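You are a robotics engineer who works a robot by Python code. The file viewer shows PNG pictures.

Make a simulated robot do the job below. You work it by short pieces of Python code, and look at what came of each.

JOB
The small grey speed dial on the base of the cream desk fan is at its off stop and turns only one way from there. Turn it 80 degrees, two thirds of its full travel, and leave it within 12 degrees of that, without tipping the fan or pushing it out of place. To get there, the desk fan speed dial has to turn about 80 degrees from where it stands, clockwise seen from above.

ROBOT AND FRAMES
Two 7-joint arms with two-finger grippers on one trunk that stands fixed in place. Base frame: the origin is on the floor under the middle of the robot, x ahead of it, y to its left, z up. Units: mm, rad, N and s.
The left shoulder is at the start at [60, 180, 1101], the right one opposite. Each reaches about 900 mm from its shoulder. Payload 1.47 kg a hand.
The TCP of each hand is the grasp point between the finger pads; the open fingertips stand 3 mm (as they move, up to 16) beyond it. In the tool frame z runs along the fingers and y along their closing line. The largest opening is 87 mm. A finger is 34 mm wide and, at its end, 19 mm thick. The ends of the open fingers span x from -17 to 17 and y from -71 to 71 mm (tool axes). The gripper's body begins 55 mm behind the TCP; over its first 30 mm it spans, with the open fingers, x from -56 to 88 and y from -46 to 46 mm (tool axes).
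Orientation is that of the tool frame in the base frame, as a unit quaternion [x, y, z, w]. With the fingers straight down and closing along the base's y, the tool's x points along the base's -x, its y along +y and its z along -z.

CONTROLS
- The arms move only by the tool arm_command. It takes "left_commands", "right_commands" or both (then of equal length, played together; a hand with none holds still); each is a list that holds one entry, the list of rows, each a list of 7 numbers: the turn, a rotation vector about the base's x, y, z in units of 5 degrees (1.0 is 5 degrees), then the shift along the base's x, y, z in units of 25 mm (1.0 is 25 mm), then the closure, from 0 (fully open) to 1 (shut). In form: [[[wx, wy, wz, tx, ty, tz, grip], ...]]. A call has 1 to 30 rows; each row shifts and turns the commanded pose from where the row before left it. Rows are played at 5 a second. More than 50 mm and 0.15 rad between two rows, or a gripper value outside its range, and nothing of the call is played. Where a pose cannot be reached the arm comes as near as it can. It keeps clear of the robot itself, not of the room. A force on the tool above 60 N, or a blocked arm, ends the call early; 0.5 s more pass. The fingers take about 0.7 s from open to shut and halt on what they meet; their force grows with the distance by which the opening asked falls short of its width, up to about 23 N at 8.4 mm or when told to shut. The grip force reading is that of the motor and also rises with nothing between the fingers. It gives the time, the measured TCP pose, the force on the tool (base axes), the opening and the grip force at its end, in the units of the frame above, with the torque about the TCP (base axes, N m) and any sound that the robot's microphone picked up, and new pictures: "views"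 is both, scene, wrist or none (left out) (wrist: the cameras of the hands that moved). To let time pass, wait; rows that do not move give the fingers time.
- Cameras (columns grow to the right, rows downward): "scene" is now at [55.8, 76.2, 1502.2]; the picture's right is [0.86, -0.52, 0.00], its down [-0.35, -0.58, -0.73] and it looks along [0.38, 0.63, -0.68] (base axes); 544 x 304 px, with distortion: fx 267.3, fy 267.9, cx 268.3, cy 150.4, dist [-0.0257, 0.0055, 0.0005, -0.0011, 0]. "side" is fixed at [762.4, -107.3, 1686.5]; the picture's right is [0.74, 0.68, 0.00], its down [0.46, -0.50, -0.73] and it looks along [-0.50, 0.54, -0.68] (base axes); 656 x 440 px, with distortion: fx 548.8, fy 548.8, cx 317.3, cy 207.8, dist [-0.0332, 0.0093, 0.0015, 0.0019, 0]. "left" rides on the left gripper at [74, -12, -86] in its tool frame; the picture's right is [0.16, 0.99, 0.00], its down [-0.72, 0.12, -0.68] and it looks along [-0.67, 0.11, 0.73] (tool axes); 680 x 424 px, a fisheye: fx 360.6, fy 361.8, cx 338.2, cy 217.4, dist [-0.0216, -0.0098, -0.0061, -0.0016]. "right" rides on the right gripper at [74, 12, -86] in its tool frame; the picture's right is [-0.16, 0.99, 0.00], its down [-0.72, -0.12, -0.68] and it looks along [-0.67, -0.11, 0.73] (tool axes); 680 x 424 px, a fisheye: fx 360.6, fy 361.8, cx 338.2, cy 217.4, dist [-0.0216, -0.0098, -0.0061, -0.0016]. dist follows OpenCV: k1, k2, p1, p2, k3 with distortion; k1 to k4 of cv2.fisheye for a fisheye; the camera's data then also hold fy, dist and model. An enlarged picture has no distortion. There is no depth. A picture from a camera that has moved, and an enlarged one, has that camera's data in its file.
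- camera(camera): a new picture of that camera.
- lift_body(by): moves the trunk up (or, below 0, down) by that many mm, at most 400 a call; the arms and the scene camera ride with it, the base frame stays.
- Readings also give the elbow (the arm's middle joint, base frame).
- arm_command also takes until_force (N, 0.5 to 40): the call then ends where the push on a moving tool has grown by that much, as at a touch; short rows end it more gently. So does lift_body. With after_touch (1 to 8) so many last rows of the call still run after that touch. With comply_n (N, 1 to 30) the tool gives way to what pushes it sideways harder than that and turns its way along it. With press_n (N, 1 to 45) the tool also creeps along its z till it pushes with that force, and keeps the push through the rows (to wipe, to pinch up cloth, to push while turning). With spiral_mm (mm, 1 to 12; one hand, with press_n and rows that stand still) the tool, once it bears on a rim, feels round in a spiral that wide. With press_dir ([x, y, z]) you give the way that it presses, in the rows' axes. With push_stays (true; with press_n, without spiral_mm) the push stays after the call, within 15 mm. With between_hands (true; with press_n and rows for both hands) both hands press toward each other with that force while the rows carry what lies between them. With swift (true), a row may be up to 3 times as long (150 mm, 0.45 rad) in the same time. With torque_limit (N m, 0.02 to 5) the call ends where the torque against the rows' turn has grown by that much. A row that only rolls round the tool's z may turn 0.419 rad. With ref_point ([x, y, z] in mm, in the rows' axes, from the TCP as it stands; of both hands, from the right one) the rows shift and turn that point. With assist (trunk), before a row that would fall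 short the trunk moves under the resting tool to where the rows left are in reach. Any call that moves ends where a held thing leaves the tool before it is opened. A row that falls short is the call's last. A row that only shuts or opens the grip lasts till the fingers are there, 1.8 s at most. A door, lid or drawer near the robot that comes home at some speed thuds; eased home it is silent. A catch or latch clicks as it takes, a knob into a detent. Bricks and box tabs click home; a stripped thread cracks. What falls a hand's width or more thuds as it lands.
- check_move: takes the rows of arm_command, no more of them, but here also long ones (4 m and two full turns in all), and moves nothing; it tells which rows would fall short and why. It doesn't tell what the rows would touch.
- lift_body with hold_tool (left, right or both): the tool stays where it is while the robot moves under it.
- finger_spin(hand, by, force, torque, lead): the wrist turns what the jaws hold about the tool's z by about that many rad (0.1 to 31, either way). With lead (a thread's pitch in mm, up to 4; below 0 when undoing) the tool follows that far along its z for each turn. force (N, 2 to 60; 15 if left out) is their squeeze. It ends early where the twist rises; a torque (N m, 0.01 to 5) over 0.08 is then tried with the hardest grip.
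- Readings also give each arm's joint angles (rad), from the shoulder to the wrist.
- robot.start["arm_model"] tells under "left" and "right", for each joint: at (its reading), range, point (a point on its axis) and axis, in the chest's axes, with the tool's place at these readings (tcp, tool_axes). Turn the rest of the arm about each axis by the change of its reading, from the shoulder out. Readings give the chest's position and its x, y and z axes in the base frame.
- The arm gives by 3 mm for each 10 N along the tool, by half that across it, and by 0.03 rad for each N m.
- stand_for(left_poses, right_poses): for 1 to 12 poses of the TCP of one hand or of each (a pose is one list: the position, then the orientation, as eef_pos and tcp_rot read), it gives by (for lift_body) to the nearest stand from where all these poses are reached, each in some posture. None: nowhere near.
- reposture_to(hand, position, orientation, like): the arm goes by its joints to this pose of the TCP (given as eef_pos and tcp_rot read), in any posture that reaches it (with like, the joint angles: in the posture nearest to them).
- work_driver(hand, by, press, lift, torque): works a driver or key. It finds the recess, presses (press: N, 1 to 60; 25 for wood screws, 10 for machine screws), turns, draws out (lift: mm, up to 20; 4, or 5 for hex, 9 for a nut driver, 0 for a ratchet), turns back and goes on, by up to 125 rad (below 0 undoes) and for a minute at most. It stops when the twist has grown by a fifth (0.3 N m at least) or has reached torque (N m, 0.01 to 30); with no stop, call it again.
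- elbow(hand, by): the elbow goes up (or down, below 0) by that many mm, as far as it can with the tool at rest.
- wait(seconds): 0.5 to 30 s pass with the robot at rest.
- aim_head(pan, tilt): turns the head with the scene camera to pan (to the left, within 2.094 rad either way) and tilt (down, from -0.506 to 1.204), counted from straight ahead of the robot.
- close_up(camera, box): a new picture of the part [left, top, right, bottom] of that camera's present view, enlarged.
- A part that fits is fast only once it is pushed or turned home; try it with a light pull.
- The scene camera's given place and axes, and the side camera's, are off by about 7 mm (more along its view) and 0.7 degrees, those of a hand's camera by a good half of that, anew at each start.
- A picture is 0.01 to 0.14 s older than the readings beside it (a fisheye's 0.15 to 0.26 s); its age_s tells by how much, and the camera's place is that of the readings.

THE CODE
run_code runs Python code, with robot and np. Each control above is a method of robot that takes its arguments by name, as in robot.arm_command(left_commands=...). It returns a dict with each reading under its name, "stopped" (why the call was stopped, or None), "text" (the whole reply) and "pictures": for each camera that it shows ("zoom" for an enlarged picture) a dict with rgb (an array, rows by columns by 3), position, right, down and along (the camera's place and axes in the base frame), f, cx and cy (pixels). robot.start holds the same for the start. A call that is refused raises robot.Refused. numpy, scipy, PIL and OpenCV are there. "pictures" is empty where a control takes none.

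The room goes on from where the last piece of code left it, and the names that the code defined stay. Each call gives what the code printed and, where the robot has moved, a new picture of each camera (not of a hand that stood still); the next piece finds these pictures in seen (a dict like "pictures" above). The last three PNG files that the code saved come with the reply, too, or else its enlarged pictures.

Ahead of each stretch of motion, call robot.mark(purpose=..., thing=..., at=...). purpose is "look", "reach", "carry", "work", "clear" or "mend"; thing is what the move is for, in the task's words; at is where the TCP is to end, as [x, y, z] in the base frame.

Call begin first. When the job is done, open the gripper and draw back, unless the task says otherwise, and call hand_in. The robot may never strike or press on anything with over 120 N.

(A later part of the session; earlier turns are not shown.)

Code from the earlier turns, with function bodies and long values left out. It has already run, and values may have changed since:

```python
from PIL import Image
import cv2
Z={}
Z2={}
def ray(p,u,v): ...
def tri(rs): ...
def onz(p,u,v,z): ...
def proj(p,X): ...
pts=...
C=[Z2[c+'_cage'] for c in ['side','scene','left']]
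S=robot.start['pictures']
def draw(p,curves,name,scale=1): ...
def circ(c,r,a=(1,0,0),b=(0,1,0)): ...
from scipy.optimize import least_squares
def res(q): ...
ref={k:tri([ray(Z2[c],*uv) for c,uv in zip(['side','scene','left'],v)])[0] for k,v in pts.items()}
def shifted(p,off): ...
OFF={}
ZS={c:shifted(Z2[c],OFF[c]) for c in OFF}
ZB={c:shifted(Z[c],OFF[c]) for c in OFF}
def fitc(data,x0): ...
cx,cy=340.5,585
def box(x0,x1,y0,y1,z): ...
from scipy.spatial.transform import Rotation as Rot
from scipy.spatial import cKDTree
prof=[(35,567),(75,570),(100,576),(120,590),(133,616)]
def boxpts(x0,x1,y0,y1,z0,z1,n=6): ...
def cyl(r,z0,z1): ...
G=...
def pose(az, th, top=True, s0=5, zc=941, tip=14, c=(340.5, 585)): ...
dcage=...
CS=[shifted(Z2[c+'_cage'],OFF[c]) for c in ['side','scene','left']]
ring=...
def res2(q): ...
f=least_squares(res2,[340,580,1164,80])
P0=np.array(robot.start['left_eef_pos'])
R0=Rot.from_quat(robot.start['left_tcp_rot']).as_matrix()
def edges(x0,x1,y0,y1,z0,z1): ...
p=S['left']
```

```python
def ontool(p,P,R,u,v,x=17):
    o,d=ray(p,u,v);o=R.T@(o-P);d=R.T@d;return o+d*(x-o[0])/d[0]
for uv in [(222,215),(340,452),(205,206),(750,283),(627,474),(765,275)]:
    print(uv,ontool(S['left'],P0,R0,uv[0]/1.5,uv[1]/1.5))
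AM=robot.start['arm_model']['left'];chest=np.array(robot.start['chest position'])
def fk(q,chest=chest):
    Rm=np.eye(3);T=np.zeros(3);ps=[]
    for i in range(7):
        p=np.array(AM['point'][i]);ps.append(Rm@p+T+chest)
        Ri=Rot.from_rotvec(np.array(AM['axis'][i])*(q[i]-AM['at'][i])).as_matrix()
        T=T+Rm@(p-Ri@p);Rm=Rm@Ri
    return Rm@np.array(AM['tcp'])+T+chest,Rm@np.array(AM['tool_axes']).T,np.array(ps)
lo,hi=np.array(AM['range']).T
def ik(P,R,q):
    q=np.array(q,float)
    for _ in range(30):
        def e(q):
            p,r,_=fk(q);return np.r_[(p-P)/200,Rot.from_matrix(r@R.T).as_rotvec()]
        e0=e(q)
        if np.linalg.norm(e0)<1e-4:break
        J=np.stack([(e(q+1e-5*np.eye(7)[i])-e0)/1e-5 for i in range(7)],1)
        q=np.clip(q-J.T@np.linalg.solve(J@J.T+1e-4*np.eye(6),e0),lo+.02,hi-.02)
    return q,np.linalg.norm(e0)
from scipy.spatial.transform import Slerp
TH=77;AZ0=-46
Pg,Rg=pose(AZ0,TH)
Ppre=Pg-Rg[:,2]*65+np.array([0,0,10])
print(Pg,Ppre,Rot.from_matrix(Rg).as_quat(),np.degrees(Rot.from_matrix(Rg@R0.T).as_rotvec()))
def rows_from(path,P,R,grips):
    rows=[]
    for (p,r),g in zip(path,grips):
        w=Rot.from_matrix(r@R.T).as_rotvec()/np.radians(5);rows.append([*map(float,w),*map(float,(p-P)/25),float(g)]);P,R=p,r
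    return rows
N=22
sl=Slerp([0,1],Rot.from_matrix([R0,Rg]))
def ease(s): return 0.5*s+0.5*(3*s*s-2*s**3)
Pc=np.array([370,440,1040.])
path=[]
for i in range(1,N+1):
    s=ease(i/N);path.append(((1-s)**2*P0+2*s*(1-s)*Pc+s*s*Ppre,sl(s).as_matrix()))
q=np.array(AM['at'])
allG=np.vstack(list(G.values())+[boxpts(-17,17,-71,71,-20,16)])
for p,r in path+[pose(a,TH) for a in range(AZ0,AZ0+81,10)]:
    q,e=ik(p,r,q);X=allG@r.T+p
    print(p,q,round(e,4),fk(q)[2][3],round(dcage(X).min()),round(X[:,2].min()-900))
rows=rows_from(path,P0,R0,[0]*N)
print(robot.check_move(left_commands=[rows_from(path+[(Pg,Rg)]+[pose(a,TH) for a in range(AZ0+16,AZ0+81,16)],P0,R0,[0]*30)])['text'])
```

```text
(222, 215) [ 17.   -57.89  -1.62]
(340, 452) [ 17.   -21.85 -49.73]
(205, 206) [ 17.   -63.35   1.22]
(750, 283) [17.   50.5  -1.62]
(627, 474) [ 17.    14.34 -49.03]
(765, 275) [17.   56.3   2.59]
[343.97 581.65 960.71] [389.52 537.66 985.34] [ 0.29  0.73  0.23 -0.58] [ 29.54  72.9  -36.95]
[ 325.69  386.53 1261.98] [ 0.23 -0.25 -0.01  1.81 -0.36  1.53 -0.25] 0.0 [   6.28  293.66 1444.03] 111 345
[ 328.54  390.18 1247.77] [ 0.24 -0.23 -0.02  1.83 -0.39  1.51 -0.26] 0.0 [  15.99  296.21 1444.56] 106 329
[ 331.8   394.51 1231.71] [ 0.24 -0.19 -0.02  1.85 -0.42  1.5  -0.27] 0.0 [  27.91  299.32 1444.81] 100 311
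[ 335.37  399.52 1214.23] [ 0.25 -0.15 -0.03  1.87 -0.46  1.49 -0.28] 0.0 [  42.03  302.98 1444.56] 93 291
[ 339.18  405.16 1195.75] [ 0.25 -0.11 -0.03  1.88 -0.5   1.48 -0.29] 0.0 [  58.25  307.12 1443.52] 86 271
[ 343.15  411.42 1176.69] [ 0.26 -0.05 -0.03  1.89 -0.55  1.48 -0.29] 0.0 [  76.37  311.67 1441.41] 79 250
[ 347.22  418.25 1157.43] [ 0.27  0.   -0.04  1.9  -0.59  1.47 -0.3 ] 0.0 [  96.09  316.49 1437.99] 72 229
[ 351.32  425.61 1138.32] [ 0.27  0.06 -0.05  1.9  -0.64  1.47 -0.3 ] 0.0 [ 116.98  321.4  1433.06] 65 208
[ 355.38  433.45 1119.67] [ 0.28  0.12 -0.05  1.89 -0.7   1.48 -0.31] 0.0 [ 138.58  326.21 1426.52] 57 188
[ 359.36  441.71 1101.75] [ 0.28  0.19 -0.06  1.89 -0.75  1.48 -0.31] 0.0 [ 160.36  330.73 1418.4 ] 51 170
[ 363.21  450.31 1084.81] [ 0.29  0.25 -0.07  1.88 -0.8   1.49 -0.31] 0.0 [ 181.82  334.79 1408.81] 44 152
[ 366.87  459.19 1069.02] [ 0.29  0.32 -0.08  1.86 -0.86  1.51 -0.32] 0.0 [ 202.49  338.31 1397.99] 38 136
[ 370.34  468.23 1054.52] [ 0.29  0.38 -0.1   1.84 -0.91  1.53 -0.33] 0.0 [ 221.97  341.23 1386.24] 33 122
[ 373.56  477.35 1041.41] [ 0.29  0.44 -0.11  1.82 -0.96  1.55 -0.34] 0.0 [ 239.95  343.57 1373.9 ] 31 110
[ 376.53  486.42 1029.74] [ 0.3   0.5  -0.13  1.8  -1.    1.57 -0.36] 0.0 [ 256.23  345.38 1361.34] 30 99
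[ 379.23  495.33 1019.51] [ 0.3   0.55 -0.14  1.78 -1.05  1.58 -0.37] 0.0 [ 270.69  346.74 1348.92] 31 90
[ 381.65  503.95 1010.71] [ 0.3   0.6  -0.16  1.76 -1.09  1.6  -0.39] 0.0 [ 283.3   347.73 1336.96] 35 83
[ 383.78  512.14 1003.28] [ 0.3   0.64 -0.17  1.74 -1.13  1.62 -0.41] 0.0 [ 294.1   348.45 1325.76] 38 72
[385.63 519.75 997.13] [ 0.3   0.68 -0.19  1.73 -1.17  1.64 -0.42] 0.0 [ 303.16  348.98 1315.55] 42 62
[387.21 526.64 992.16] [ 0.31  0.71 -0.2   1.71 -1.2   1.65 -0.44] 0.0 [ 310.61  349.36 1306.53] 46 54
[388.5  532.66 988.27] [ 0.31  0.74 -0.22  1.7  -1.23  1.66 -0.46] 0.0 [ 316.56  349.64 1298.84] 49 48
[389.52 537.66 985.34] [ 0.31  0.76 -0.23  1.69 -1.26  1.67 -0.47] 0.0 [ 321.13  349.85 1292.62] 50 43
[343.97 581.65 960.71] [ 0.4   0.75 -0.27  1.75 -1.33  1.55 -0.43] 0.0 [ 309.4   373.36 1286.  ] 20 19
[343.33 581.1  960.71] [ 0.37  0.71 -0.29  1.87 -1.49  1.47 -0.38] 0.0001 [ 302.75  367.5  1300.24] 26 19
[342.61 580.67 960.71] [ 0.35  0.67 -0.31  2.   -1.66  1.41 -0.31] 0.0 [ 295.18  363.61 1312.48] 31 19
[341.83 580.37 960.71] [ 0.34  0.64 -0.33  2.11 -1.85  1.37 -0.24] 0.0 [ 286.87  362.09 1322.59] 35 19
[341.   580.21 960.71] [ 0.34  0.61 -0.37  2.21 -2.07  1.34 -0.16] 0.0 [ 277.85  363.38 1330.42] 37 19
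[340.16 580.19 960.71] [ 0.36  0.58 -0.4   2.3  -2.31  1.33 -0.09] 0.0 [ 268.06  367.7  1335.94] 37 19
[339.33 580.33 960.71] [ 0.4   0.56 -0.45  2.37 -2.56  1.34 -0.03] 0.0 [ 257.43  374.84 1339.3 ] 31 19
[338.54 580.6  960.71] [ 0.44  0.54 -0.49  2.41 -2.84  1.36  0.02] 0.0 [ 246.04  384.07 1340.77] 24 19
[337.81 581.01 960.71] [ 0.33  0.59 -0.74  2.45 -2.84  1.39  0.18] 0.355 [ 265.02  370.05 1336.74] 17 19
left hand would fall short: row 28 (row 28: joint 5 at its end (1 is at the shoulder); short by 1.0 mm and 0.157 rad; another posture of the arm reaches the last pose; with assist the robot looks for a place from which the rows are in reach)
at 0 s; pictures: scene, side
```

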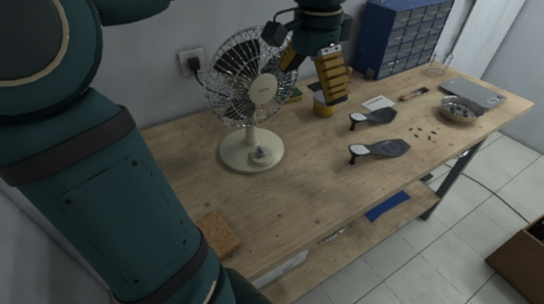

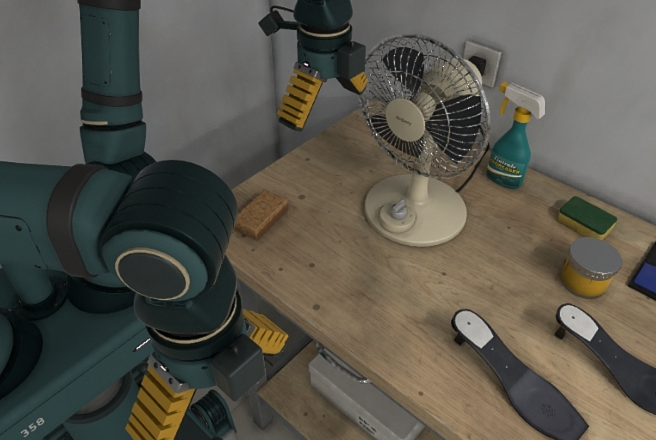

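```python
# neck: left/right silhouette points
for nm,a,b in [('low',((283,130),(398,140)),((220,95),(285,95))),('up',((303,50),(400,60)),((222,50),(279,50)))]:
    rs=[ray(ZB['side'],*np.mean(a,0)),ray(ZB['scene'],*np.mean(b,0))]
    o1,d1=rs[0];o2,d2=rs[1]
    s=np.linalg.solve(np.stack([d1[:2],-d2[:2]],1),(o2-o1)[:2]);X=o1+s[0]*d1
    print(nm,X,(o2+s[1]*d2),'dia',np.linalg.norm(np.subtract(*a))/ZB['side']['f']*((X-o1)@ZB['side']['along']))
def ik1(P,R,q,q3,chest=chest):
    def e(x):
        qq=np.r_[x[:2],q3,x[2:]];p,r,_=fk(qq,chest);return np.r_[(p-P)/200,Rot.from_matrix(r@R.T).as_rotvec()]
    f=least_squares(e,np.r_[q[:2],q[3:]]);return np.r_[f.x[:2],q3,f.x[2:]],np.linalg.norm(f.fun)
for az,q0 in [(-50,[0.4,0.75,-0.27,1.75,-1.33,1.55,-0.43]),(32,[0.44,0.54,-0.49,2.41,-2.84,1.36,0.02])]:
    for dz in (0,100):
        for q3 in (-0.9,-0.6,-0.3,0,0.3,0.6):
            ch=chest+[0,0,dz]
            q,e=ik1(*pose(az,TH),np.array(q0),q3,ch);print(az,dz,q,round(e,4),fk(q,ch)[2][3])
```

```text
low [341.   650.36 947.92] [341.   650.36 951.91] dia 42.57161807100744
up [340.79 649.17 986.9 ] [340.79 649.17 988.06] dia 35.09615636698957
-50 0 [ 0.01  0.98 -0.9   1.69 -0.91  1.23 -0.64] 0.0 [ 375.35  272.71 1261.04]
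-50 0 [ 0.19  0.85 -0.6   1.69 -1.11  1.4  -0.52] 0.0 [ 344.29  326.12 1278.64]
-50 0 [ 0.39  0.78 -0.3   1.69 -1.26  1.57 -0.46] 0.0 [ 314.96  371.46 1280.33]
-50 0 [ 0.61  0.75  0.    1.69 -1.39  1.72 -0.42] 0.0 [ 287.02  411.01 1271.34]
-50 0 [ 0.82  0.78  0.3   1.69 -1.52  1.88 -0.4 ] 0.0 [ 259.18  447.11 1252.69]
-50 0 [ 1.03  0.85  0.6   1.69 -1.66  2.06 -0.4 ] 0.0 [ 230.18  480.9  1222.1 ]
-50 100 [ 0.09  1.24 -0.9   1.57 -0.77  1.13 -0.59] 0.0 [ 407.51  270.23 1271.07]
-50 100 [ 0.26  1.09 -0.6   1.57 -1.04  1.31 -0.44] 0.0 [ 380.38  329.06 1296.  ]
-50 100 [ 0.45  1.01 -0.3   1.57 -1.24  1.49 -0.36] 0.0 [ 349.05  380.77 1301.6 ]
-50 100 [ 0.66  0.98  0.    1.57 -1.42  1.68 -0.31] 0.0 [ 315.79  425.41 1292.85]
-50 100 [ 0.86  1.01  0.3   1.57 -1.59  1.86 -0.3 ] 0.0 [ 280.7   463.86 1271.25]
-50 100 [ 1.06  1.09  0.6   1.57 -1.79  2.06 -0.33] 0.0 [ 243.46  495.49 1235.2 ]
32 0 [ 0.18  0.68 -0.9   2.43 -3.04  1.35  0.31] 0.0 [ 297.87  341.35 1326.97]
32 0 [ 0.43  0.54 -0.6   2.43 -3.05  1.37  0.09] 0.0 [ 246.51  384.62 1339.95]
32 0 [ 0.7   0.48 -0.3   2.43 -3.07  1.39 -0.06] 0.0 [ 206.41  414.58 1340.49]
32 0 [ 0.97  0.46  0.    2.43 -3.08  1.39 -0.2 ] 0.0 [ 171.1   438.54 1334.88]
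32 0 [ 1.24  0.48  0.3   2.43 -3.1   1.4  -0.33] 0.0 [ 135.71  460.37 1323.77]
32 0 [ 1.5   0.55  0.6   2.43 -3.11  1.41 -0.49] 0.0 [  95.32  482.54 1304.19]
32 100 [ 0.22  1.12 -0.9   2.29 -2.88  1.47  0.58] 0.0 [ 382.55  325.38 1294.3 ]
32 100 [ 0.48  0.91 -0.6   2.29 -2.97  1.54  0.27] 0.0 [ 322.44  399.65 1330.79]
32 100 [ 0.75  0.81 -0.3   2.29 -3.06  1.57  0.03] 0.0 [ 263.97  450.47 1339.95]
32 100 [ 1.02  0.78  0.    2.29 -3.14  1.57 -0.18] 0.0 [ 207.3   487.8  1334.15]
32 100 [ 1.3   0.81  0.3   2.29 -3.22  1.57 -0.4 ] 0.0 [ 148.36  516.59 1315.79]
32 100 [ 1.57  0.91  0.6   2.29 -3.3   1.54 -0.64] 0.0 [  81.9   537.22 1280.53]
at 0 s; pictures: none, as the robot has not moved
```

```python
import re
for th in (77,80):
  for dz in (-100,0,60,100,130):
    off=np.array([0,0,-dz])
    pp=[(path[i][0]+off*(i+1)/N,path[i][1]) for i in (4,9,14)]
    azs=list(range(-52,41,4))
    p,r=pose(azs[0],th)
    pp+=[(p-r[:,2]*65+off,r)]+[(pose(a,th)[0]+off,pose(a,th)[1]) for a in azs]
    tx=robot.check_move(left_commands=[rows_from(pp,P0,R0,[0]*30)])['text']
    m=re.search(r'rows? (\d+)',tx)
    print(th,dz,'first short az',azs[int(m.group(1))-5] if m and int(m.group(1))>=5 else None,tx[:260])
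```

```text
77 -100 first short az 32 left hand would fall short: row 26, 27, 28 (row 26: joint 5 at its end (1 is at the shoulder); short by 1.0 mm and 0.087 rad; another posture of the arm reaches the last pose; with assist the robot looks for a place from which the rows are in reach)
77 0 first short az 28 left hand would fall short: row 25, 26, 27, 28 (row 25: joint 5 at its end (1 is at the shoulder); short by 1.0 mm and 0.052 rad; another posture of the arm reaches the last pose; with assist the robot looks for a place from which the rows are in reach)
77 60 first short az None every row is in reach
77 100 first short az None every row is in reach
77 130 first short az None every row is in reach
80 -100 first short az 32 left hand would fall short: row 26, 27, 28 (row 26: joint 5 at its end (1 is at the shoulder); short by 1.0 mm and 0.105 rad; another posture of the arm reaches the last pose; with assist the robot looks for a place from which the rows are in reach)
80 0 first short az 32 left hand would fall short: row 26, 27, 28 (row 26: joint 5 at its end (1 is at the shoulder); short by 1.0 mm and 0.087 rad; another posture of the arm reaches the last pose; with assist the robot looks for a place from which the rows are in reach)
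80 60 first short az None every row is in reach
80 100 first short az None every row is in reach
80 130 first short az None every row is in reach
at 0 s; pictures: scene, side
```

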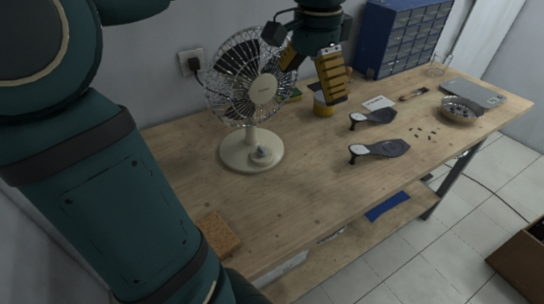

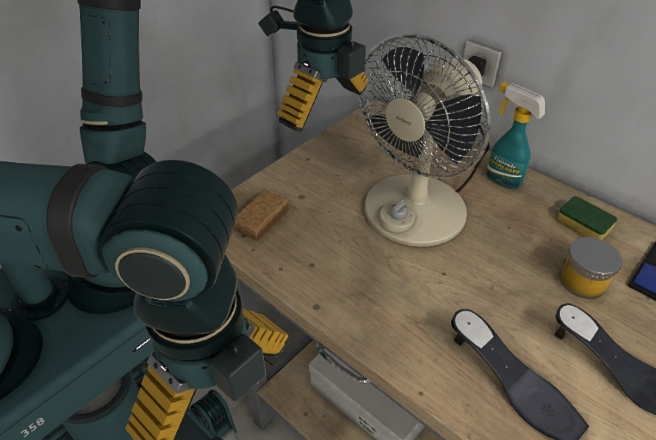

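```python
TH=78
def ikc(P,R,q,ch):
    q=np.array(q,float)
    for _ in range(60):
        def e(q):
            p,r,_=fk(q,ch);return np.r_[(p-P)/200,Rot.from_matrix(r@R.T).as_rotvec()]
        e0=e(q)
        if np.linalg.norm(e0)<1e-4:break
        J=np.stack([(e(q+1e-5*np.eye(7)[i])-e0)/1e-5 for i in range(7)],1)
        q=q-J.T@np.linalg.solve(J@J.T+1e-4*np.eye(6),e0)
    return q
for dz in (60,100,125):
    ch=chest+[0,0,dz]
    for az in (26,30,34):
        o=[]
        for q3 in (-0.3,-0.5,-0.7,-0.9,-1.1,-1.3):
            q,e=ik1(*pose(az,TH),np.array([0.44,0.9,-0.49,2.3,-2.84,1.5,0.2]),q3,ch);o.append(q[4])
        print(dz,az,np.array(o),fk(q,ch)[2][3])
ch=chest+[0,0,110]
Pg,Rg=pose(-50,TH);Ppre=Pg-Rg[:,2]*65+np.array([0,0,10])
sl=Slerp([0,1],Rot.from_matrix([R0,Rg]));P1=P0+[0,0,110]
q=np.array(AM['at'])
for i in range(1,N+1):
    s=ease(i/N);q=ikc((1-s)**2*P1+2*s*(1-s)*Pc+s*s*Ppre,sl(s).as_matrix(),q,ch)
print('pre',q,fk(q,ch)[2][3])
for a in range(-50,36,5):
    p,r=pose(a,TH);q=ikc(p,r,q,ch);X=np.vstack(list(G.values()))@r.T+p
    print(a,q,fk(q,ch)[2][3],round(dcage(X).min()),round(X[:,2].min()-900))
```

```text
60 26 [-2.9  -2.87 -2.83 -2.79 -2.76 -2.77] [ 425.39  177.49 1176.35]
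60 30 [-3.01 -2.97 -2.93 -2.89 -2.84 -2.82] [ 425.27  192.23 1175.55]
60 34 [-3.12 -3.08 -3.04 -2.99 -2.93 -2.87] [ 424.43  208.22 1175.39]
100 26 [-2.9  -2.84 -2.78 -2.72 -2.68 -2.68] [ 420.67  154.01 1145.32]
100 30 [-3.   -2.94 -2.88 -2.81 -2.75 -2.72] [ 421.22  167.96 1143.9 ]
100 34 [-3.11 -3.05 -2.98 -2.9  -2.82 -2.75] [ 421.37  183.52 1143.47]
125 26 [-2.89 -2.82 -2.75 -2.68 -2.63 -2.62] [ 411.4   141.16 1131.52]
125 30 [-3.   -2.92 -2.85 -2.76 -2.69 -2.65] [ 412.19  154.39 1129.84]
125 34 [-3.1  -3.03 -2.94 -2.85 -2.76 -2.68] [ 412.86  169.43 1129.31]
pre [ 0.35  1.05 -0.3   1.49 -1.15  1.59 -0.4 ] [ 369.77  348.43 1308.93]
-50 [ 0.43  1.05 -0.34  1.55 -1.22  1.48 -0.36] [ 357.49  373.89 1299.86] 20 17
-45 [ 0.41  1.04 -0.36  1.62 -1.29  1.43 -0.32] [ 358.53  368.75 1306.99] 23 17
-40 [ 0.39  1.02 -0.37  1.68 -1.37  1.39 -0.28] [ 359.44  363.82 1313.41] 26 17
-35 [ 0.36  1.01 -0.39  1.75 -1.45  1.35 -0.24] [ 360.23  359.18 1319.08] 29 17
-30 [ 0.35  1.   -0.41  1.81 -1.54  1.32 -0.19] [ 360.93  354.9  1323.94] 32 17
-25 [ 0.33  1.   -0.43  1.87 -1.63  1.29 -0.13] [ 361.55  351.1  1327.96] 34 17
-20 [ 0.31  0.99 -0.45  1.92 -1.73  1.27 -0.07] [ 362.08  347.93 1331.11] 36 17
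-15 [ 0.3   0.99 -0.48  1.98 -1.84  1.26 -0.01] [ 362.48  345.54 1333.35] 38 17
-10 [ 0.29  0.99 -0.5   2.03 -1.94  1.26  0.05] [ 362.73  344.08 1334.67] 39 17
-5 [ 0.29  0.99 -0.52  2.08 -2.06  1.27  0.11] [ 362.78  343.67 1335.09] 40 17
0 [ 0.29  0.99 -0.54  2.12 -2.17  1.28  0.17] [ 362.61  344.35 1334.6 ] 40 17
5 [ 0.29  0.99 -0.57  2.16 -2.29  1.31  0.22] [ 362.23  346.08 1333.25] 39 17
10 [ 0.3   1.   -0.6   2.19 -2.4   1.34  0.27] [ 361.64  348.77 1331.04] 36 17
15 [ 0.31  1.   -0.62  2.22 -2.52  1.38  0.32] [ 360.86  352.26 1328.04] 33 17
20 [ 0.33  1.01 -0.65  2.24 -2.63  1.42  0.35] [ 359.93  356.39 1324.27] 30 17
25 [ 0.34  1.02 -0.69  2.26 -2.75  1.47  0.39] [ 358.88  360.98 1319.8 ] 26 17
30 [ 0.36  1.03 -0.72  2.27 -2.86  1.52  0.41] [ 357.75  365.86 1314.66] 22 17
35 [ 0.37  1.05 -0.76  2.27 -2.97  1.57  0.44] [ 356.55  370.87 1308.92] 19 17
at 0 s; pictures: none, as the robot has not moved
```

```python
AZ0=-51
Pg,Rg=pose(AZ0,TH);Ppre=Pg-Rg[:,2]*60+np.array([0,0,8])
robot.mark(purpose="reach",thing="desk fan speed dial",at=[float(v) for v in Ppre])
r=robot.lift_body(by=110,hold_tool='left');print(r['text'])
def cur(r): return np.array(r['left_eef_pos'],float),Rot.from_quat(r['left_tcp_rot']).as_matrix()
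P1,R1=cur(r)
sl=Slerp([0,1],Rot.from_matrix([R1,Rg]))
N=18;path=[]
for i in range(1,N+1):
    s=ease(i/N);path.append(((1-s)**2*P1+2*s*(1-s)*np.array([385,440,1040.])+s*s*Ppre,sl(s).as_matrix()))
rows=rows_from(path,P1,R1,[min(0.4,0.05*i) for i in range(1,N+1)])
print([round(dcage(allG@b.T+a).min()) for a,b in path])
pp=path[4::5]+[path[-1]]+[pose(a,TH) for a in range(AZ0,AZ0+85,4)]
ck=robot.check_move(left_commands=[rows_from(pp,P1,R1,[0]*30)])['text'];print(ck)
if 'every row is in reach' in ck and not r['stopped']:
    r=robot.arm_command(left_commands=[rows],views='none');print(r['text'])
```

```text
t: 2.2
left_eef_pos: [324.1, 384.5, 1272.8]
left_tcp_rot: [0.001, 1.0, 0.0, -0.001]
left_force: [0.7, 0.7, 0.0]
left_torque: [-0.01, 0.03, 0.02]
left_width: 86.7
left_grasp_force: 0.0
left_joint angles: [0.265, -0.241, -0.089, 2.075, -0.375, 1.206, -0.236]
left_elbow: [10.9, 294.4, 1551.9]
right_eef_pos: [530.9, 11.5, 1359.5]
right_tcp_rot: [0.001, 1.0, 0.001, 0.0]
right_force: [-1.0, -0.7, -0.5]
right_torque: [-0.01, 0.0, 0.03]
right_width: 86.8
right_grasp_force: 0.1
right_joint angles: [-0.553, 0.545, 0.019, 1.241, -0.302, 1.552, 0.606]
right_elbow: [246.0, -171.3, 1525.4]
trunk travel left (down, up): [-210.0, 20.0]
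chest position: [30.1, 1.2, 1208.8]
chest axes: [[1.0, 0.0, 0.0], [0.0, 1.0, 0.0], [0.0, 0.0, 1.0]]
head pan, tilt: [1.03, 0.749]
[109, 102, 94, 86, 78, 69, 59, 51, 42, 35, 30, 28, 30, 33, 38, 44, 48, 50]
every row is in reach
t: 6.1
left_eef_pos: [390.1, 543.8, 981.0]
left_tcp_rot: [0.259, 0.734, 0.211, -0.591]
left_force: [1.0, 0.6, -0.2]
left_torque: [-0.03, 0.0, -0.03]
left_width: 54.1
left_grasp_force: 4.3
left_joint angles: [0.326, 1.059, -0.349, 1.48, -1.114, 1.562, -0.417]
left_elbow: [374.5, 340.8, 1305.2]
right_eef_pos: [531.2, 12.5, 1361.0]
right_tcp_rot: [0.001, 1.0, 0.001, 0.0]
right_force: [0.0, 0.4, -0.4]
right_torque: [0.0, 0.01, 0.01]
right_width: 86.8
right_grasp_force: 0.1
right_joint angles: [-0.553, 0.546, 0.019, 1.236, -0.302, 1.555, 0.604]
right_elbow: [248.1, -166.4, 1523.6]
left joints allow a turn about the tool's z of: [2.618, -4.538]
trunk travel left (down, up): [-210.0, 20.0]
chest position: [30.2, 1.1, 1208.8]
chest axes: [[1.0, 0.0, -0.0001], [0.0, 1.0, 0.0], [0.0001, 0.0, 1.0]]
head pan, tilt: [1.03, 0.749]
at 6 s; pictures: scene, right, left, side
```

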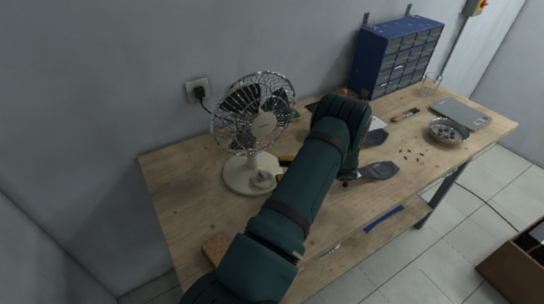

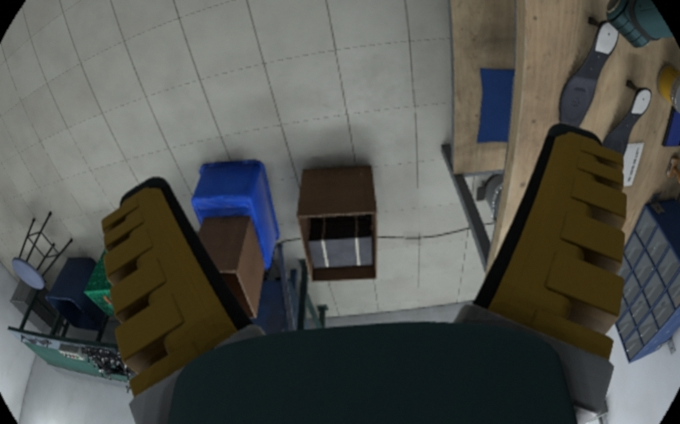

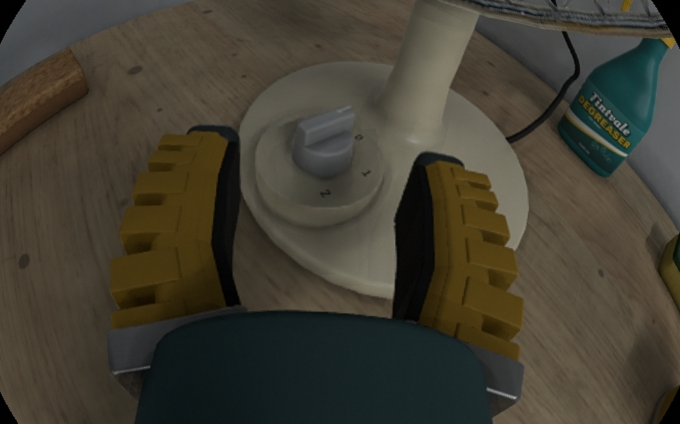

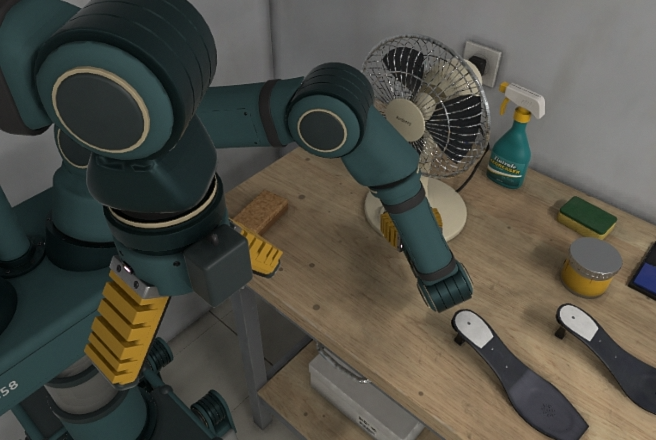

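```python
P2,R2=cur(r);L2=seen['left'];S2=dict(seen)
print({a:(b if a!='rgb' else b.shape) for a,b in L2.items()})
print('nominal cam in tool',R2.T@(L2['position']-P2),R0.T@(S['left']['position']-P0))
zl=robot.close_up(camera='left',box=[265,90,385,210])['pictures']['zoom']
zs=robot.close_up(camera='scene',box=[235,145,305,200])['pictures']['zoom']
Image.fromarray(zl['rgb']).save('a1.png');Image.fromarray(zs['rgb']).save('a2.png')
Image.fromarray(L2['rgb']).resize((1360,848),Image.BICUBIC).save('a3.png')
for k in ref: print(k,proj(zl,ref[k]),proj(zs,ref[k]))
```

```text
{'position': array([ 437. ,  492.1, 1071.5]), 'right': array([0.59, 0.79, 0.16]), 'down': array([ 0.71, -0.42, -0.56]), 'along': array([-0.38,  0.45, -0.81]), 'f': 360.6, 'cx': 338.2, 'cy': 217.4, 'fy': 361.8, 'dist': array([-0.02, -0.01, -0.01, -0.  ]), 'model': 'fisheye', 'age_s': 0.192, 'rgb': (424, 680, 3)}
nominal cam in tool [ 73.84 -10.29 -86.63] [ 72.98 -10.35 -84.9 ]
mark [[494.8  123.85]] [[222.75 151.01]]
2 [[391.81 598.24]] [[276.62 192.43]]
1 [[611.99 487.46]] [[254.21 163.53]]
0 [[571.75 291.35]] [[209.03 163.8 ]]
markin [[456.48 133.77]] [[225.74 155.53]]
markout [[530.77 110.15]] [[219.5  146.41]]
tail [[261.19 222.72]] [[243.81 180.11]]
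at 6 s; pictures: a1.png, a2.png, a3.png
```

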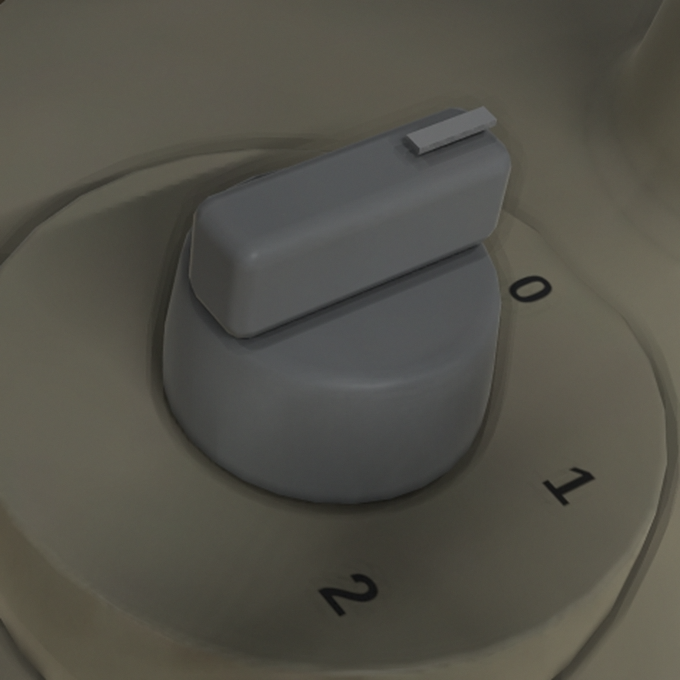

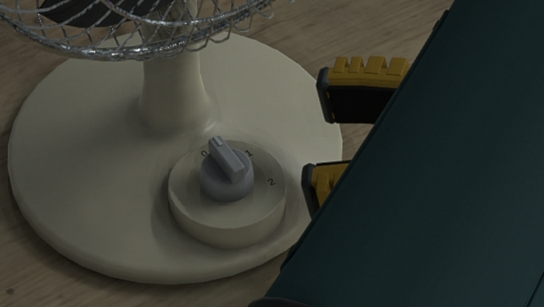

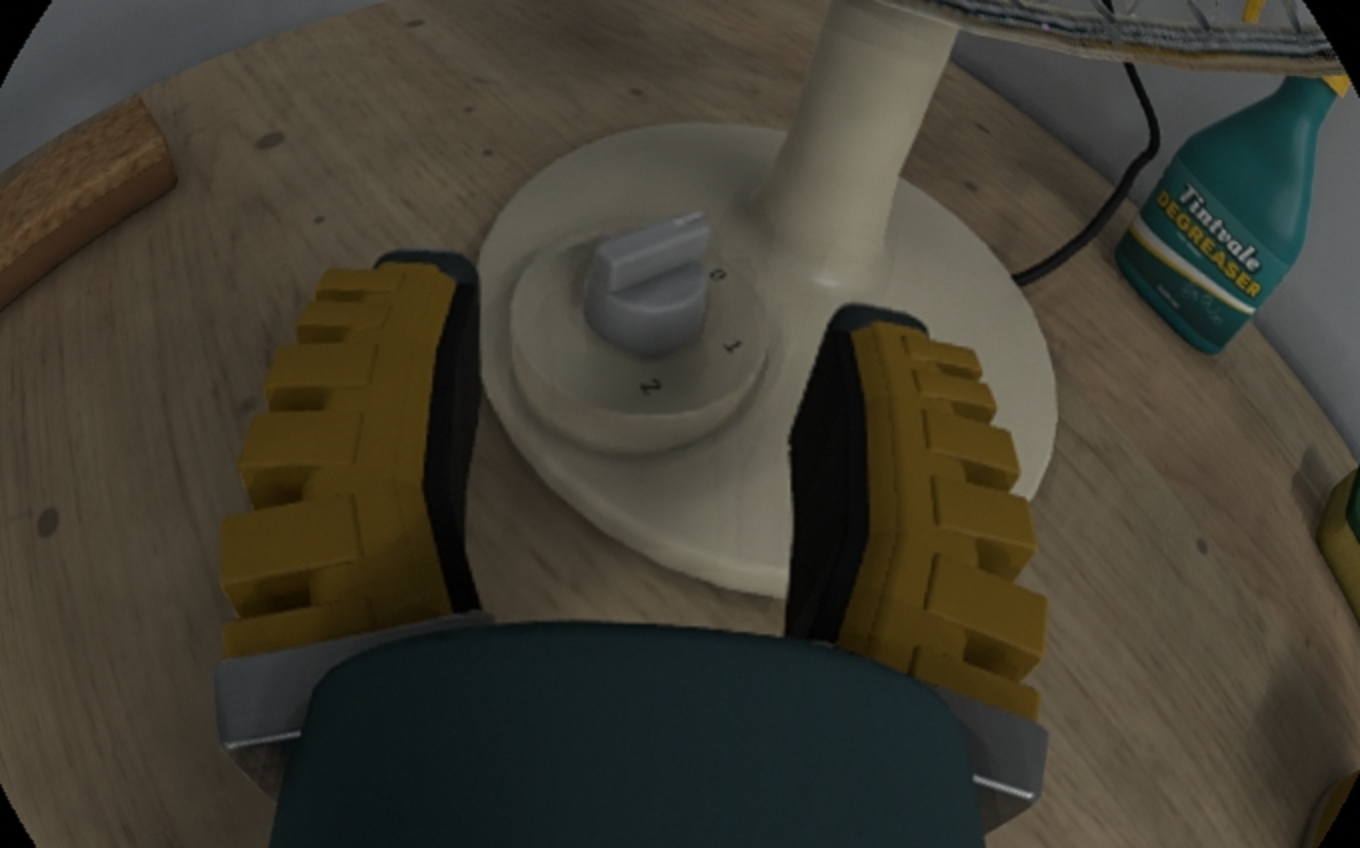

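```python
kn=[(48,522),(270,141),(319,219),(488,152),(636,92),(415,23),(250,404),(1202,546)]
Lc=Z2['left_cage']
for uv in kn:
    X=onz(L2,uv[0]/2-.25,uv[1]/2-.25,900);print(uv,X,'leftcage',proj(shifted(Lc,OFF['left']),X),'side',proj(shifted(S['side'],OFF['side']),X))
for a,b in [((457,285),(851,334)),((422,483),(868,530)),((453,612),(838,645)),((470,260),(835,312)),((323,270),(975,350)),((222,519),(1046,598))]:
    print(ontool(L2,P2,R2,a[0]/2-.25,a[1]/2-.25),ontool(L2,P2,R2,b[0]/2-.25,b[1]/2-.25))
print('inner lower edge',ontool(L2,P2,R2,790/2,440/2,-17),ontool(L2,P2,R2,479/2,400/2,-17))
f1=robot.close_up(camera='left',box=[170,110,260,200])['pictures']['zoom'];f2=robot.close_up(camera='left',box=[385,140,475,230])['pictures']['zoom']
Image.fromarray(np.hstack([f1['rgb'],f2['rgb']])).point(lambda v:min(255,v*1.8)).save('a1.png')
```

```text
(48, 522) [281.34 395.69 900.  ] leftcage [[156.35 330.73]] side [[311.02 264.27]]
(270, 141) [130.93 522.4  900.  ] leftcage [[294.77 180.19]] side [[300.19 196.28]]
(319, 219) [205.39 527.09 900.  ] leftcage [[266.3  277.11]] side [[327.28 211.08]]
(488, 152) [200.72 604.07 900.  ] leftcage [[322.52 285.28]] side [[349.21 192.35]]
(636, 92) [183.97 691.91 900.  ] leftcage [[391.5 282.4]] side [[368.4  170.45]]
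(415, 23) [ 44.88 628.62 900.  ] leftcage [[455.11  52.97]] side [[305.14 157.75]]
(250, 404) [279.54 478.81 900.  ] leftcage [[211.81 340.56]] side [[338.91 240.57]]
(1202, 546) [505.68 733.93 900.  ] leftcage [[288.96 491.01]] side [[504.84 228.19]]
[ 17.   -34.04   2.26] [17.   25.77  2.91]
[ 17.   -28.62 -36.62] [ 17.    20.42 -36.38]
[ 17.   -22.05 -51.85] [ 17.    14.55 -51.61]
[ 17.   -33.88   9.85] [17.   24.19  8.62]
[ 17.   -56.59   3.4 ] [17.   48.7   4.74]
[ 17.   -49.59 -45.67] [ 17.    42.32 -44.88]
inner lower edge [-17.    26.55  14.96] [-17.   -33.97  15.82]
at 6 s; pictures: a1.png
```

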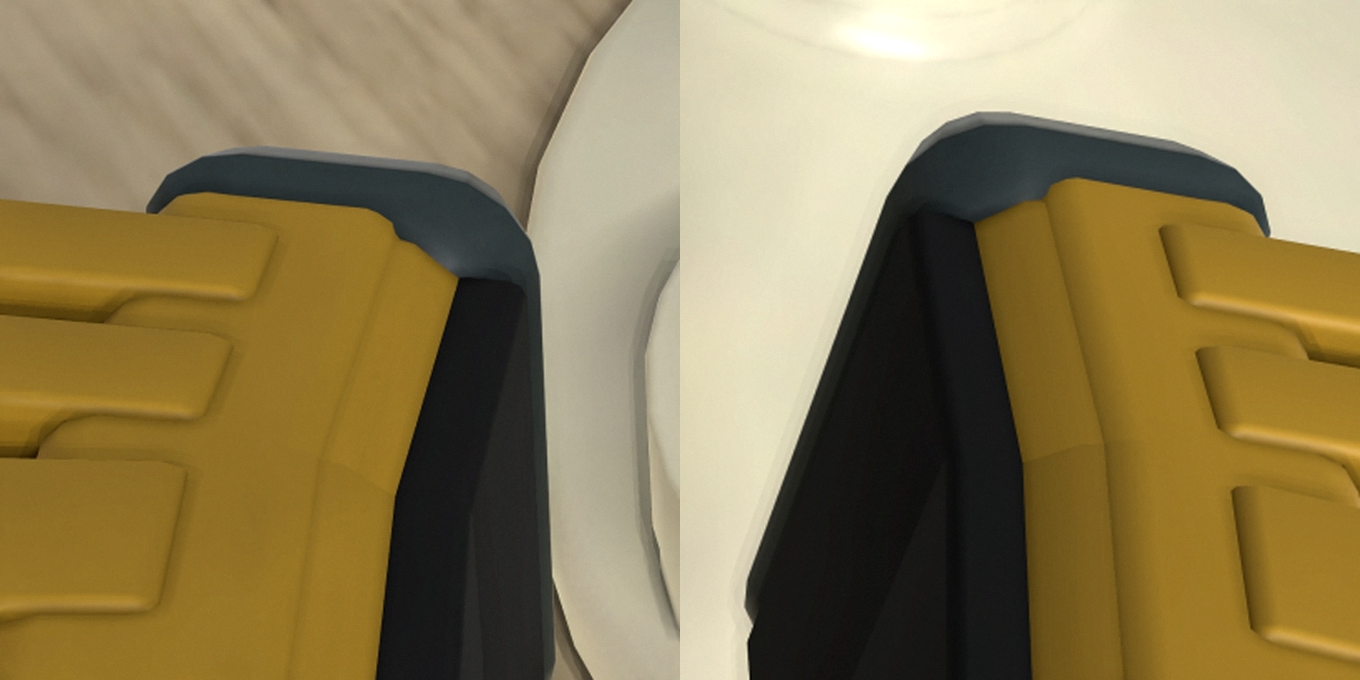

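```python
def corr(p,e):
    A=np.stack([p['right'],p['down'],p['along']],1);q=dict(p)
    q['position']=p['position']+A@e[:3];B=A@Rot.from_rotvec(np.radians(e[3:])).as_matrix()
    q['right'],q['down'],q['along']=B.T;return q
obs=[]  # (point, camera id, picture, uv, view id)
for k,v in pts.items():
    if k=='tail':continue
    for ci,c in enumerate(['side','scene','left']): obs.append((k,ci,Z2[c],v[ci],ci))
for k,uv in {'mark':(452,127),'markin':(412,141),'markout':(491,114),'0':(530,290),'1':(570,486),'2':(349,595)}.items(): obs.append((k,2,zl,uv,3))
for k,uv in {'0':(205,154),'1':(249,153),'2':(271,182),'mark':(216,141)}.items(): obs.append((k,1,zs,uv,4))
h=lambda u,v:(u/2-.25,v/2-.25)
obs+=[('k1',2,L2,h(48,522),3),('k1',2,Lc,(156,333),2),('k1',0,S['side'],(310,266),0),
      ('k2',2,L2,h(270,141),3),('k2',2,Lc,(294,185),2),
      ('k3',2,L2,h(319,219),3),('k3',2,Lc,(266,282),2),
      ('k4',2,L2,h(488,152),3),('k4',2,Lc,(321,289),2),
      ('k5',2,L2,h(636,92),3),('k5',2,Lc,(388,289),2),
      ('k6',2,L2,h(415,23),3),('k6',2,Lc,(447,69),2),
      ('k7',0,S['side'],(316,307),0),('k7',2,S['left'],(286,22),2),
      ('k8',0,Z['side'],(64,373),0),('k8',2,Z['left'],(43,241),2)]
for ci,(p,uv) in enumerate(zip(C,[(272,264),(307,192),(341,479)])): obs.append(('logo',ci,p,uv,ci))
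sym=[((457,285),(851,334)),((422,483),(868,530)),((453,612),(838,645)),((323,270),(975,350)),((222,519),(1046,598))]
def ba(obs,nv=5):
    names=sorted({o[0] for o in obs})
    X0=np.array([tri([ray(o[2],*o[3]) for o in obs if o[0]==n])[0] for n in names])
    def res(x):
        E=x[:18].reshape(3,6);V=x[18:18+6*nv].reshape(nv,6);zt=x[18+6*nv];X=x[19+6*nv:].reshape(-1,3);out=[]
        for n,ci,p,uv,vi in obs:
            o,d=ray(corr(p,E[ci]+V[vi]),*uv);w=X[names.index(n)]-o;w=w/np.linalg.norm(w)
            sig=max((2.0 if n[0]!='k' else 1.0)/p['f'],0.0006)*(2 if n=='logo' else 1)
            out+=list(np.cross(w,d)/sig)
        for n,Xi in zip(names,X):
            if n[0]=='k':out.append((Xi[2]-zt)/0.3)
        Lq=corr(L2,E[2]+V[3])
        for a,b in sym:
            A=ontool(Lq,P2,R2,*h(*a));B=ontool(Lq,P2,R2,*h(*b));out+=[(A[1]+B[1])/1.5,(A[2]-B[2])/1.5]
        out+=list((E/np.array([[4,4,6,.4,.4,.4],[4,4,6,.4,.4,.4],[2.5,2.5,3,.25,.25,.25]])).ravel())
        out+=list((V/np.array([.6,.6,.6,.1,.1,.1])).ravel())
        return np.array(out)
    f=least_squares(res,np.r_[np.zeros(18+6*nv),900,X0.ravel()],loss='soft_l1')
    x=f.x;cov=np.linalg.inv(f.jac.T@f.jac);sd=np.sqrt(np.diag(cov))
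    return x[:18].reshape(3,6),x[18:18+6*nv].reshape(nv,6),x[18+6*nv],dict(zip(names,x[19+6*nv:].reshape(-1,3))),dict(zip(names,sd[19+6*nv:].reshape(-1,3))),f
E,V,zt,XP,SD,f=ba(obs)
print(E,V,zt,f.cost,sep='\n')
for k in XP: print(k,XP[k],SD[k])
zq=corr(zl,E[2]+V[3]);zp=np.mean([XP[k][2] for k in '012'])
dat=[(zq,[(164,375),(185,435),(250,484),(340,503),(420,488),(470,445)])]
def fitz(data,z,x0):
    f=least_squares(lambda q:[np.linalg.norm(onz(p,*uv,z)[:2]-q[:2])-q[2] for p,us in data for uv in us],x0);return f.x,np.abs(f.fun).max()
print('knob bottom',fitz(dat,zp+0.5,[340,585,16]))
print('plate',fitz([(zq,[(0,270),(100,185),(250,149),(505,212),(630,325),(666,450),(620,570),(500,650),(200,645),(60,570)])],zp,[340,585,34]))
A=np.array([XP[k][:2] for k in '012']);print('digits centre',np.linalg.solve(2*(A[1:]-A[0]),(A[1:]**2).sum(1)-(A[0]**2).sum()))
```

```text
[[-0.04 -0.41  1.26  0.04 -0.09  0.33]
 [ 1.3   1.88  0.16 -0.38  0.1  -0.03]
 [ 3.94  0.57 -1.53 -0.43 -0.06  0.11]]
[[-0.   -0.01  0.01  0.   -0.01  0.02]
 [-0.01  0.07  0.   -0.03 -0.01 -0.  ]
 [ 0.04 -0.   -0.04  0.01  0.    0.03]
 [ 0.08  0.03 -0.01 -0.06 -0.01 -0.01]
 [ 0.04 -0.03 -0.    0.01  0.01  0.  ]]
898.7671981358847
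10.644562098306945
0 [340.57 612.19 935.5 ] [1.16 1.46 1.77]
1 [363.81 598.3  935.73] [1.12 1.45 1.89]
2 [363.63 571.79 935.56] [1.12 1.26 1.89]
k1 [282.92 395.27 898.72] [1.51 1.8  1.99]
k2 [133.85 524.07 898.77] [2.44 1.86 1.98]
k3 [208.54 528.84 898.79] [2.01 1.64 1.99]
k4 [204.35 605.88 898.77] [2.14 1.95 1.98]
k5 [189.38 693.05 898.79] [2.52 2.64 1.98]
k6 [ 51.89 629.47 898.79] [3.47 2.54 1.99]
k7 [355.33 327.93 898.76] [1.89 1.87 1.99]
k8 [315.72 523.3  898.76] [1.28 1.35 1.98]
logo [ 340.48  567.89 1164.79] [2.52 4.28 3.67]
mark [340.81 595.43 962.84] [1.14 1.27 1.64]
markin [340.7  591.03 962.89] [1.15 1.26 1.66]
markout [340.94 599.8  962.8 ] [1.14 1.3  1.63]
knob bottom (array([341.18, 584.97,  15.75]), np.float64(0.13701993517988242))
plate (array([341.35, 584.81,  34.6 ]), np.float64(0.2771308985954235))
digits centre [340.21 585.2 ]
at 6 s; pictures: none, as the robot has not moved
```

```python
CC=(341.2,584.9)
def gp(az): return pose(az,TH,True,s0=5.5,zc=939.5,tip=13,c=CC)
Pg,Rg=gp(AZ0)
Pcmd,Rcmd=path[-1]
print('cmd vs measured',Pcmd,P2,np.degrees(Rot.from_matrix(R2@Rcmd.T).as_rotvec()),Pg)
robot.mark(purpose="reach",thing="desk fan speed dial",at=[float(v) for v in Pg])
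pp=[(Pcmd+(Pg-Pcmd)*s,Rg) for s in (0.2,0.42,0.62,0.8,0.93,1.0)]
r=robot.arm_command(left_commands=[rows_from(pp,Pcmd,Rcmd,[0.46]*6)],until_force=6,views='none');print(r['text'])
```

```text
cmd vs measured [390.12 544.82 981.01] [390.1 543.8 981. ] [ 0.01 -0.32 -0.04] [344.06 582.58 958.83]
t: 9.2
left_eef_pos: [343.9, 581.6, 960.1]
left_tcp_rot: [0.259, 0.734, 0.211, -0.592]
left_force: [0.9, 0.5, -0.6]
left_torque: [0.0, -0.01, 0.01]
left_width: 48.8
left_grasp_force: 4.4
left_joint angles: [0.401, 1.061, -0.394, 1.536, -1.171, 1.45, -0.377]
left_elbow: [364.5, 364.3, 1298.5]
right_eef_pos: [531.1, 12.4, 1361.1]
right_tcp_rot: [0.001, 1.0, 0.001, 0.0]
right_force: [0.1, 0.1, -0.2]
right_torque: [-0.03, -0.02, 0.0]
right_width: 86.8
right_grasp_force: 0.0
right_joint angles: [-0.553, 0.546, 0.019, 1.236, -0.302, 1.555, 0.604]
right_elbow: [248.1, -166.4, 1523.6]
left joints allow a turn about the tool's z of: [2.618, -4.538]
trunk travel left (down, up): [-210.0, 20.0]
chest position: [30.1, 1.0, 1208.8]
chest axes: [[1.0, 0.0, 0.0], [0.0, 1.0, 0.0001], [0.0, -0.0001, 1.0]]
head pan, tilt: [1.03, 0.749]
at 9 s; pictures: scene, left, side
```

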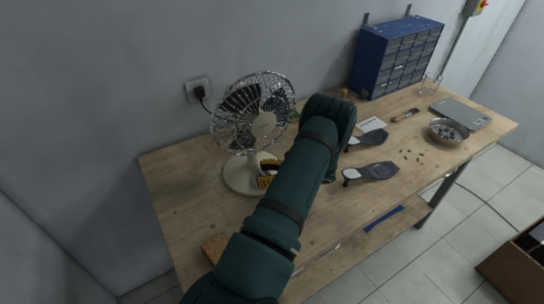

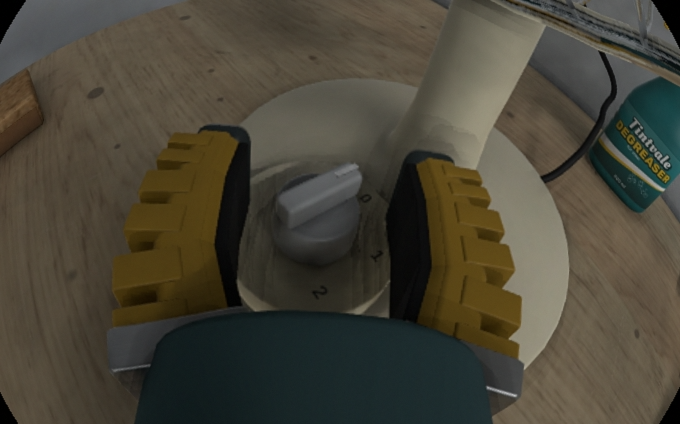

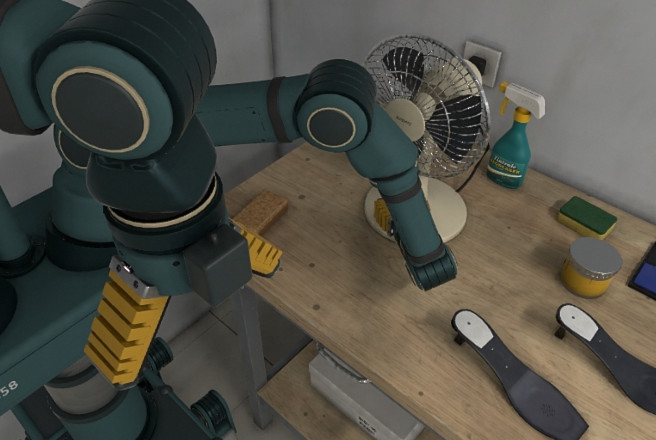

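```python
P3,R3=cur(r);L3=seen['left']
zl3=robot.close_up(camera='left',box=[220,115,420,315])['pictures']['zoom']
zs3=robot.close_up(camera='scene',box=[235,145,305,200])['pictures']['zoom']
q=corr(zl3,E[2])
draw(q,[(circ((*CC,936),15.75),(255,0,0))]+[([XP[k]],(0,255,0)) for k in ['0','1','2','markin','markout']]+[(np.array([[x,s*24.4,z] for x,z in [(17,-20),(17,12),(-17,12),(-17,-20)]])@R3.T+P3,(255,255,0)) for s in (1,-1)],'a1.png')
Image.fromarray(zs3['rgb']).point(lambda v:min(255,v*1.6)).resize((1088,614),Image.BICUBIC).save('a2.png')
print('knob in tool',R3.T@(np.array([*CC,946])-P3))
```

```text
knob in tool [-12.91   0.82   7.05]
at 9 s; pictures: a1.png, a2.png
```

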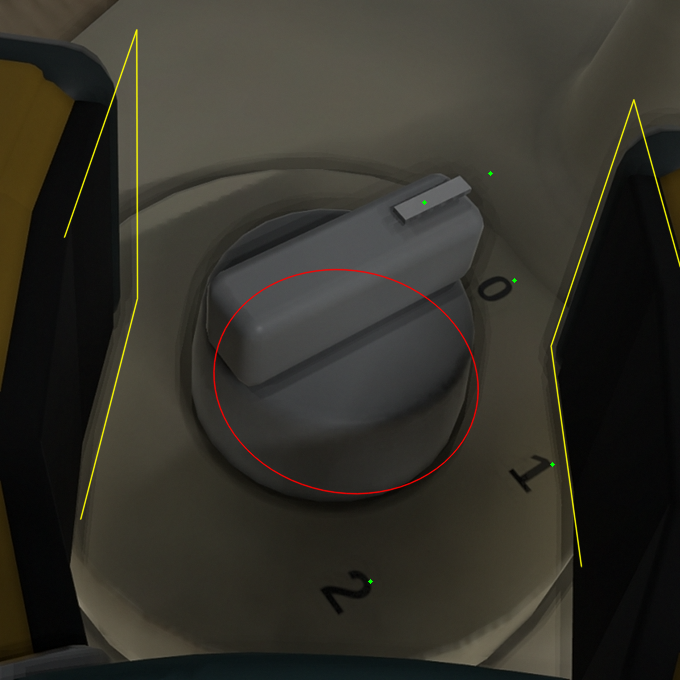

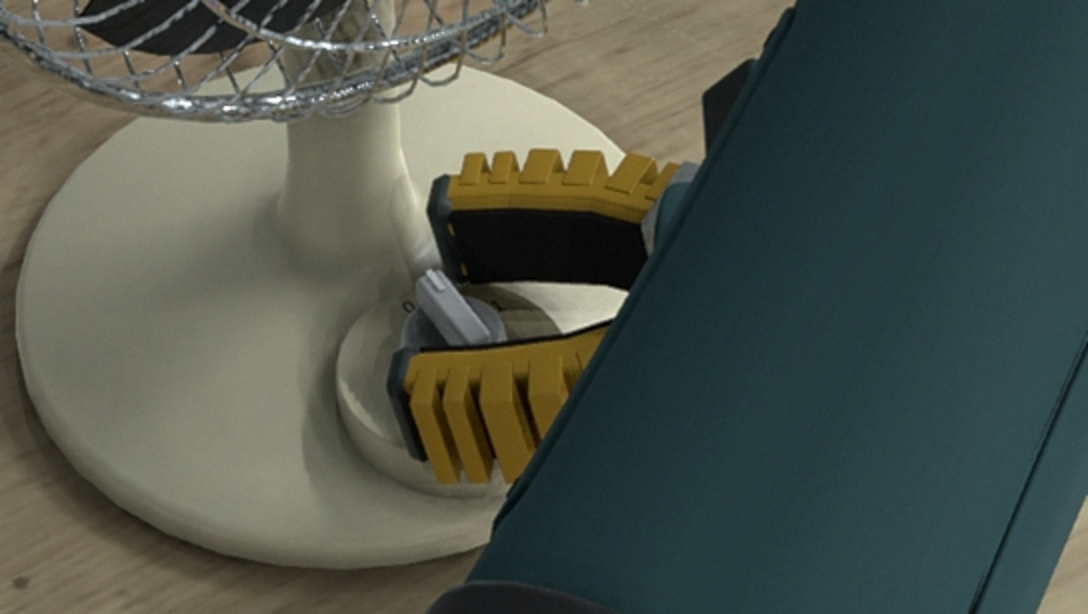

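```python
obs2=obs+[(k,2,zl3,uv,5) for k,uv in {'mark':(432,197),'markin':(399,213),'markout':(465,181),'0':(494,288),'1':(531,473),'2':(346,591)}.items()]
obs2+=[('k2',2,L3,(95.5,93),5),('k1',2,L3,(0,0),5)][:1]
E,V,zt,XP,SD,f=ba(obs2,6)
print(E,V,zt,f.cost,sep='\n')
for k in ['0','1','2','mark']: print(k,XP[k],SD[k])
zp=np.mean([XP[k][2] for k in '012'])
print('cam in tool',R3.T@(L3['position']-P3),R3.T@(zl3['position']-P3),R2.T@(zl['position']-P2))
for nm,z_,vi,d,P_,R_ in [('v2',zl,3,[(164,375),(185,435),(250,484),(340,503),(420,488),(470,445)],P2,R2),('v3',zl3,5,[(191,375),(203,425),(250,474),(330,500),(400,484),(450,438)],P3,R3)]:
    c,e=fitz([(corr(z_,E[2]+V[vi]),d)],zp+.5,[340,585,16]);print(nm,c,e,'in tool',R_.T@(np.array([*c[:2],zp+10])-P_))
q=corr(zl3,E[2]+V[5])
for a,b,x in [((118,300),(556,352),-17),((83,470),(571,540),-17),((75,102),(672,178),17)]:
    print(ontool(q,P3,R3,*a,x),ontool(q,P3,R3,*b,x))
```

```text
[[ 0.03 -0.42  2.    0.03 -0.09  0.28]
 [ 1.29  1.98  0.59 -0.38  0.11 -0.06]
 [ 4.79 -0.02 -1.09 -0.47 -0.12  0.07]]
[[ 0.   -0.01  0.02  0.   -0.01  0.01]
 [-0.01  0.07  0.01 -0.03 -0.01 -0.  ]
 [ 0.   -0.01 -0.03  0.01 -0.    0.02]
 [-0.63  0.33  0.   -0.1  -0.05 -0.03]
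 [ 0.03 -0.02  0.    0.01  0.01  0.  ]
 [ 1.55 -0.32 -0.01  0.03  0.03  0.03]]
898.6242602101956
14.347953213014634
0 [340.53 611.81 935.51] [1.11 1.37 1.76]
1 [363.76 598.   935.79] [1.08 1.33 1.86]
2 [363.59 571.6  935.6 ] [1.08 1.18 1.85]
mark [340.77 595.14 962.77] [1.08 1.21 1.65]
cam in tool [ 71.72 -11.42 -86.5 ] [ 71.72 -11.42 -86.5 ] [ 73.84 -10.29 -86.63]
v2 [341.18 584.72  15.71] 0.13736330212419468 in tool [-21.03   0.84  69.83]
v3 [340.77 585.33  16.08] 0.11222763421785942 in tool [-13.14   0.88   7.72]
[-17.   -24.32  12.96] [-17.    27.46  12.7 ]
[-17.   -23.2  -12.54] [-17.    26.24 -15.35]
[ 17.   -25.3    0.28] [17.   28.73  0.86]
at 9 s; pictures: none, as the robot has not moved
```

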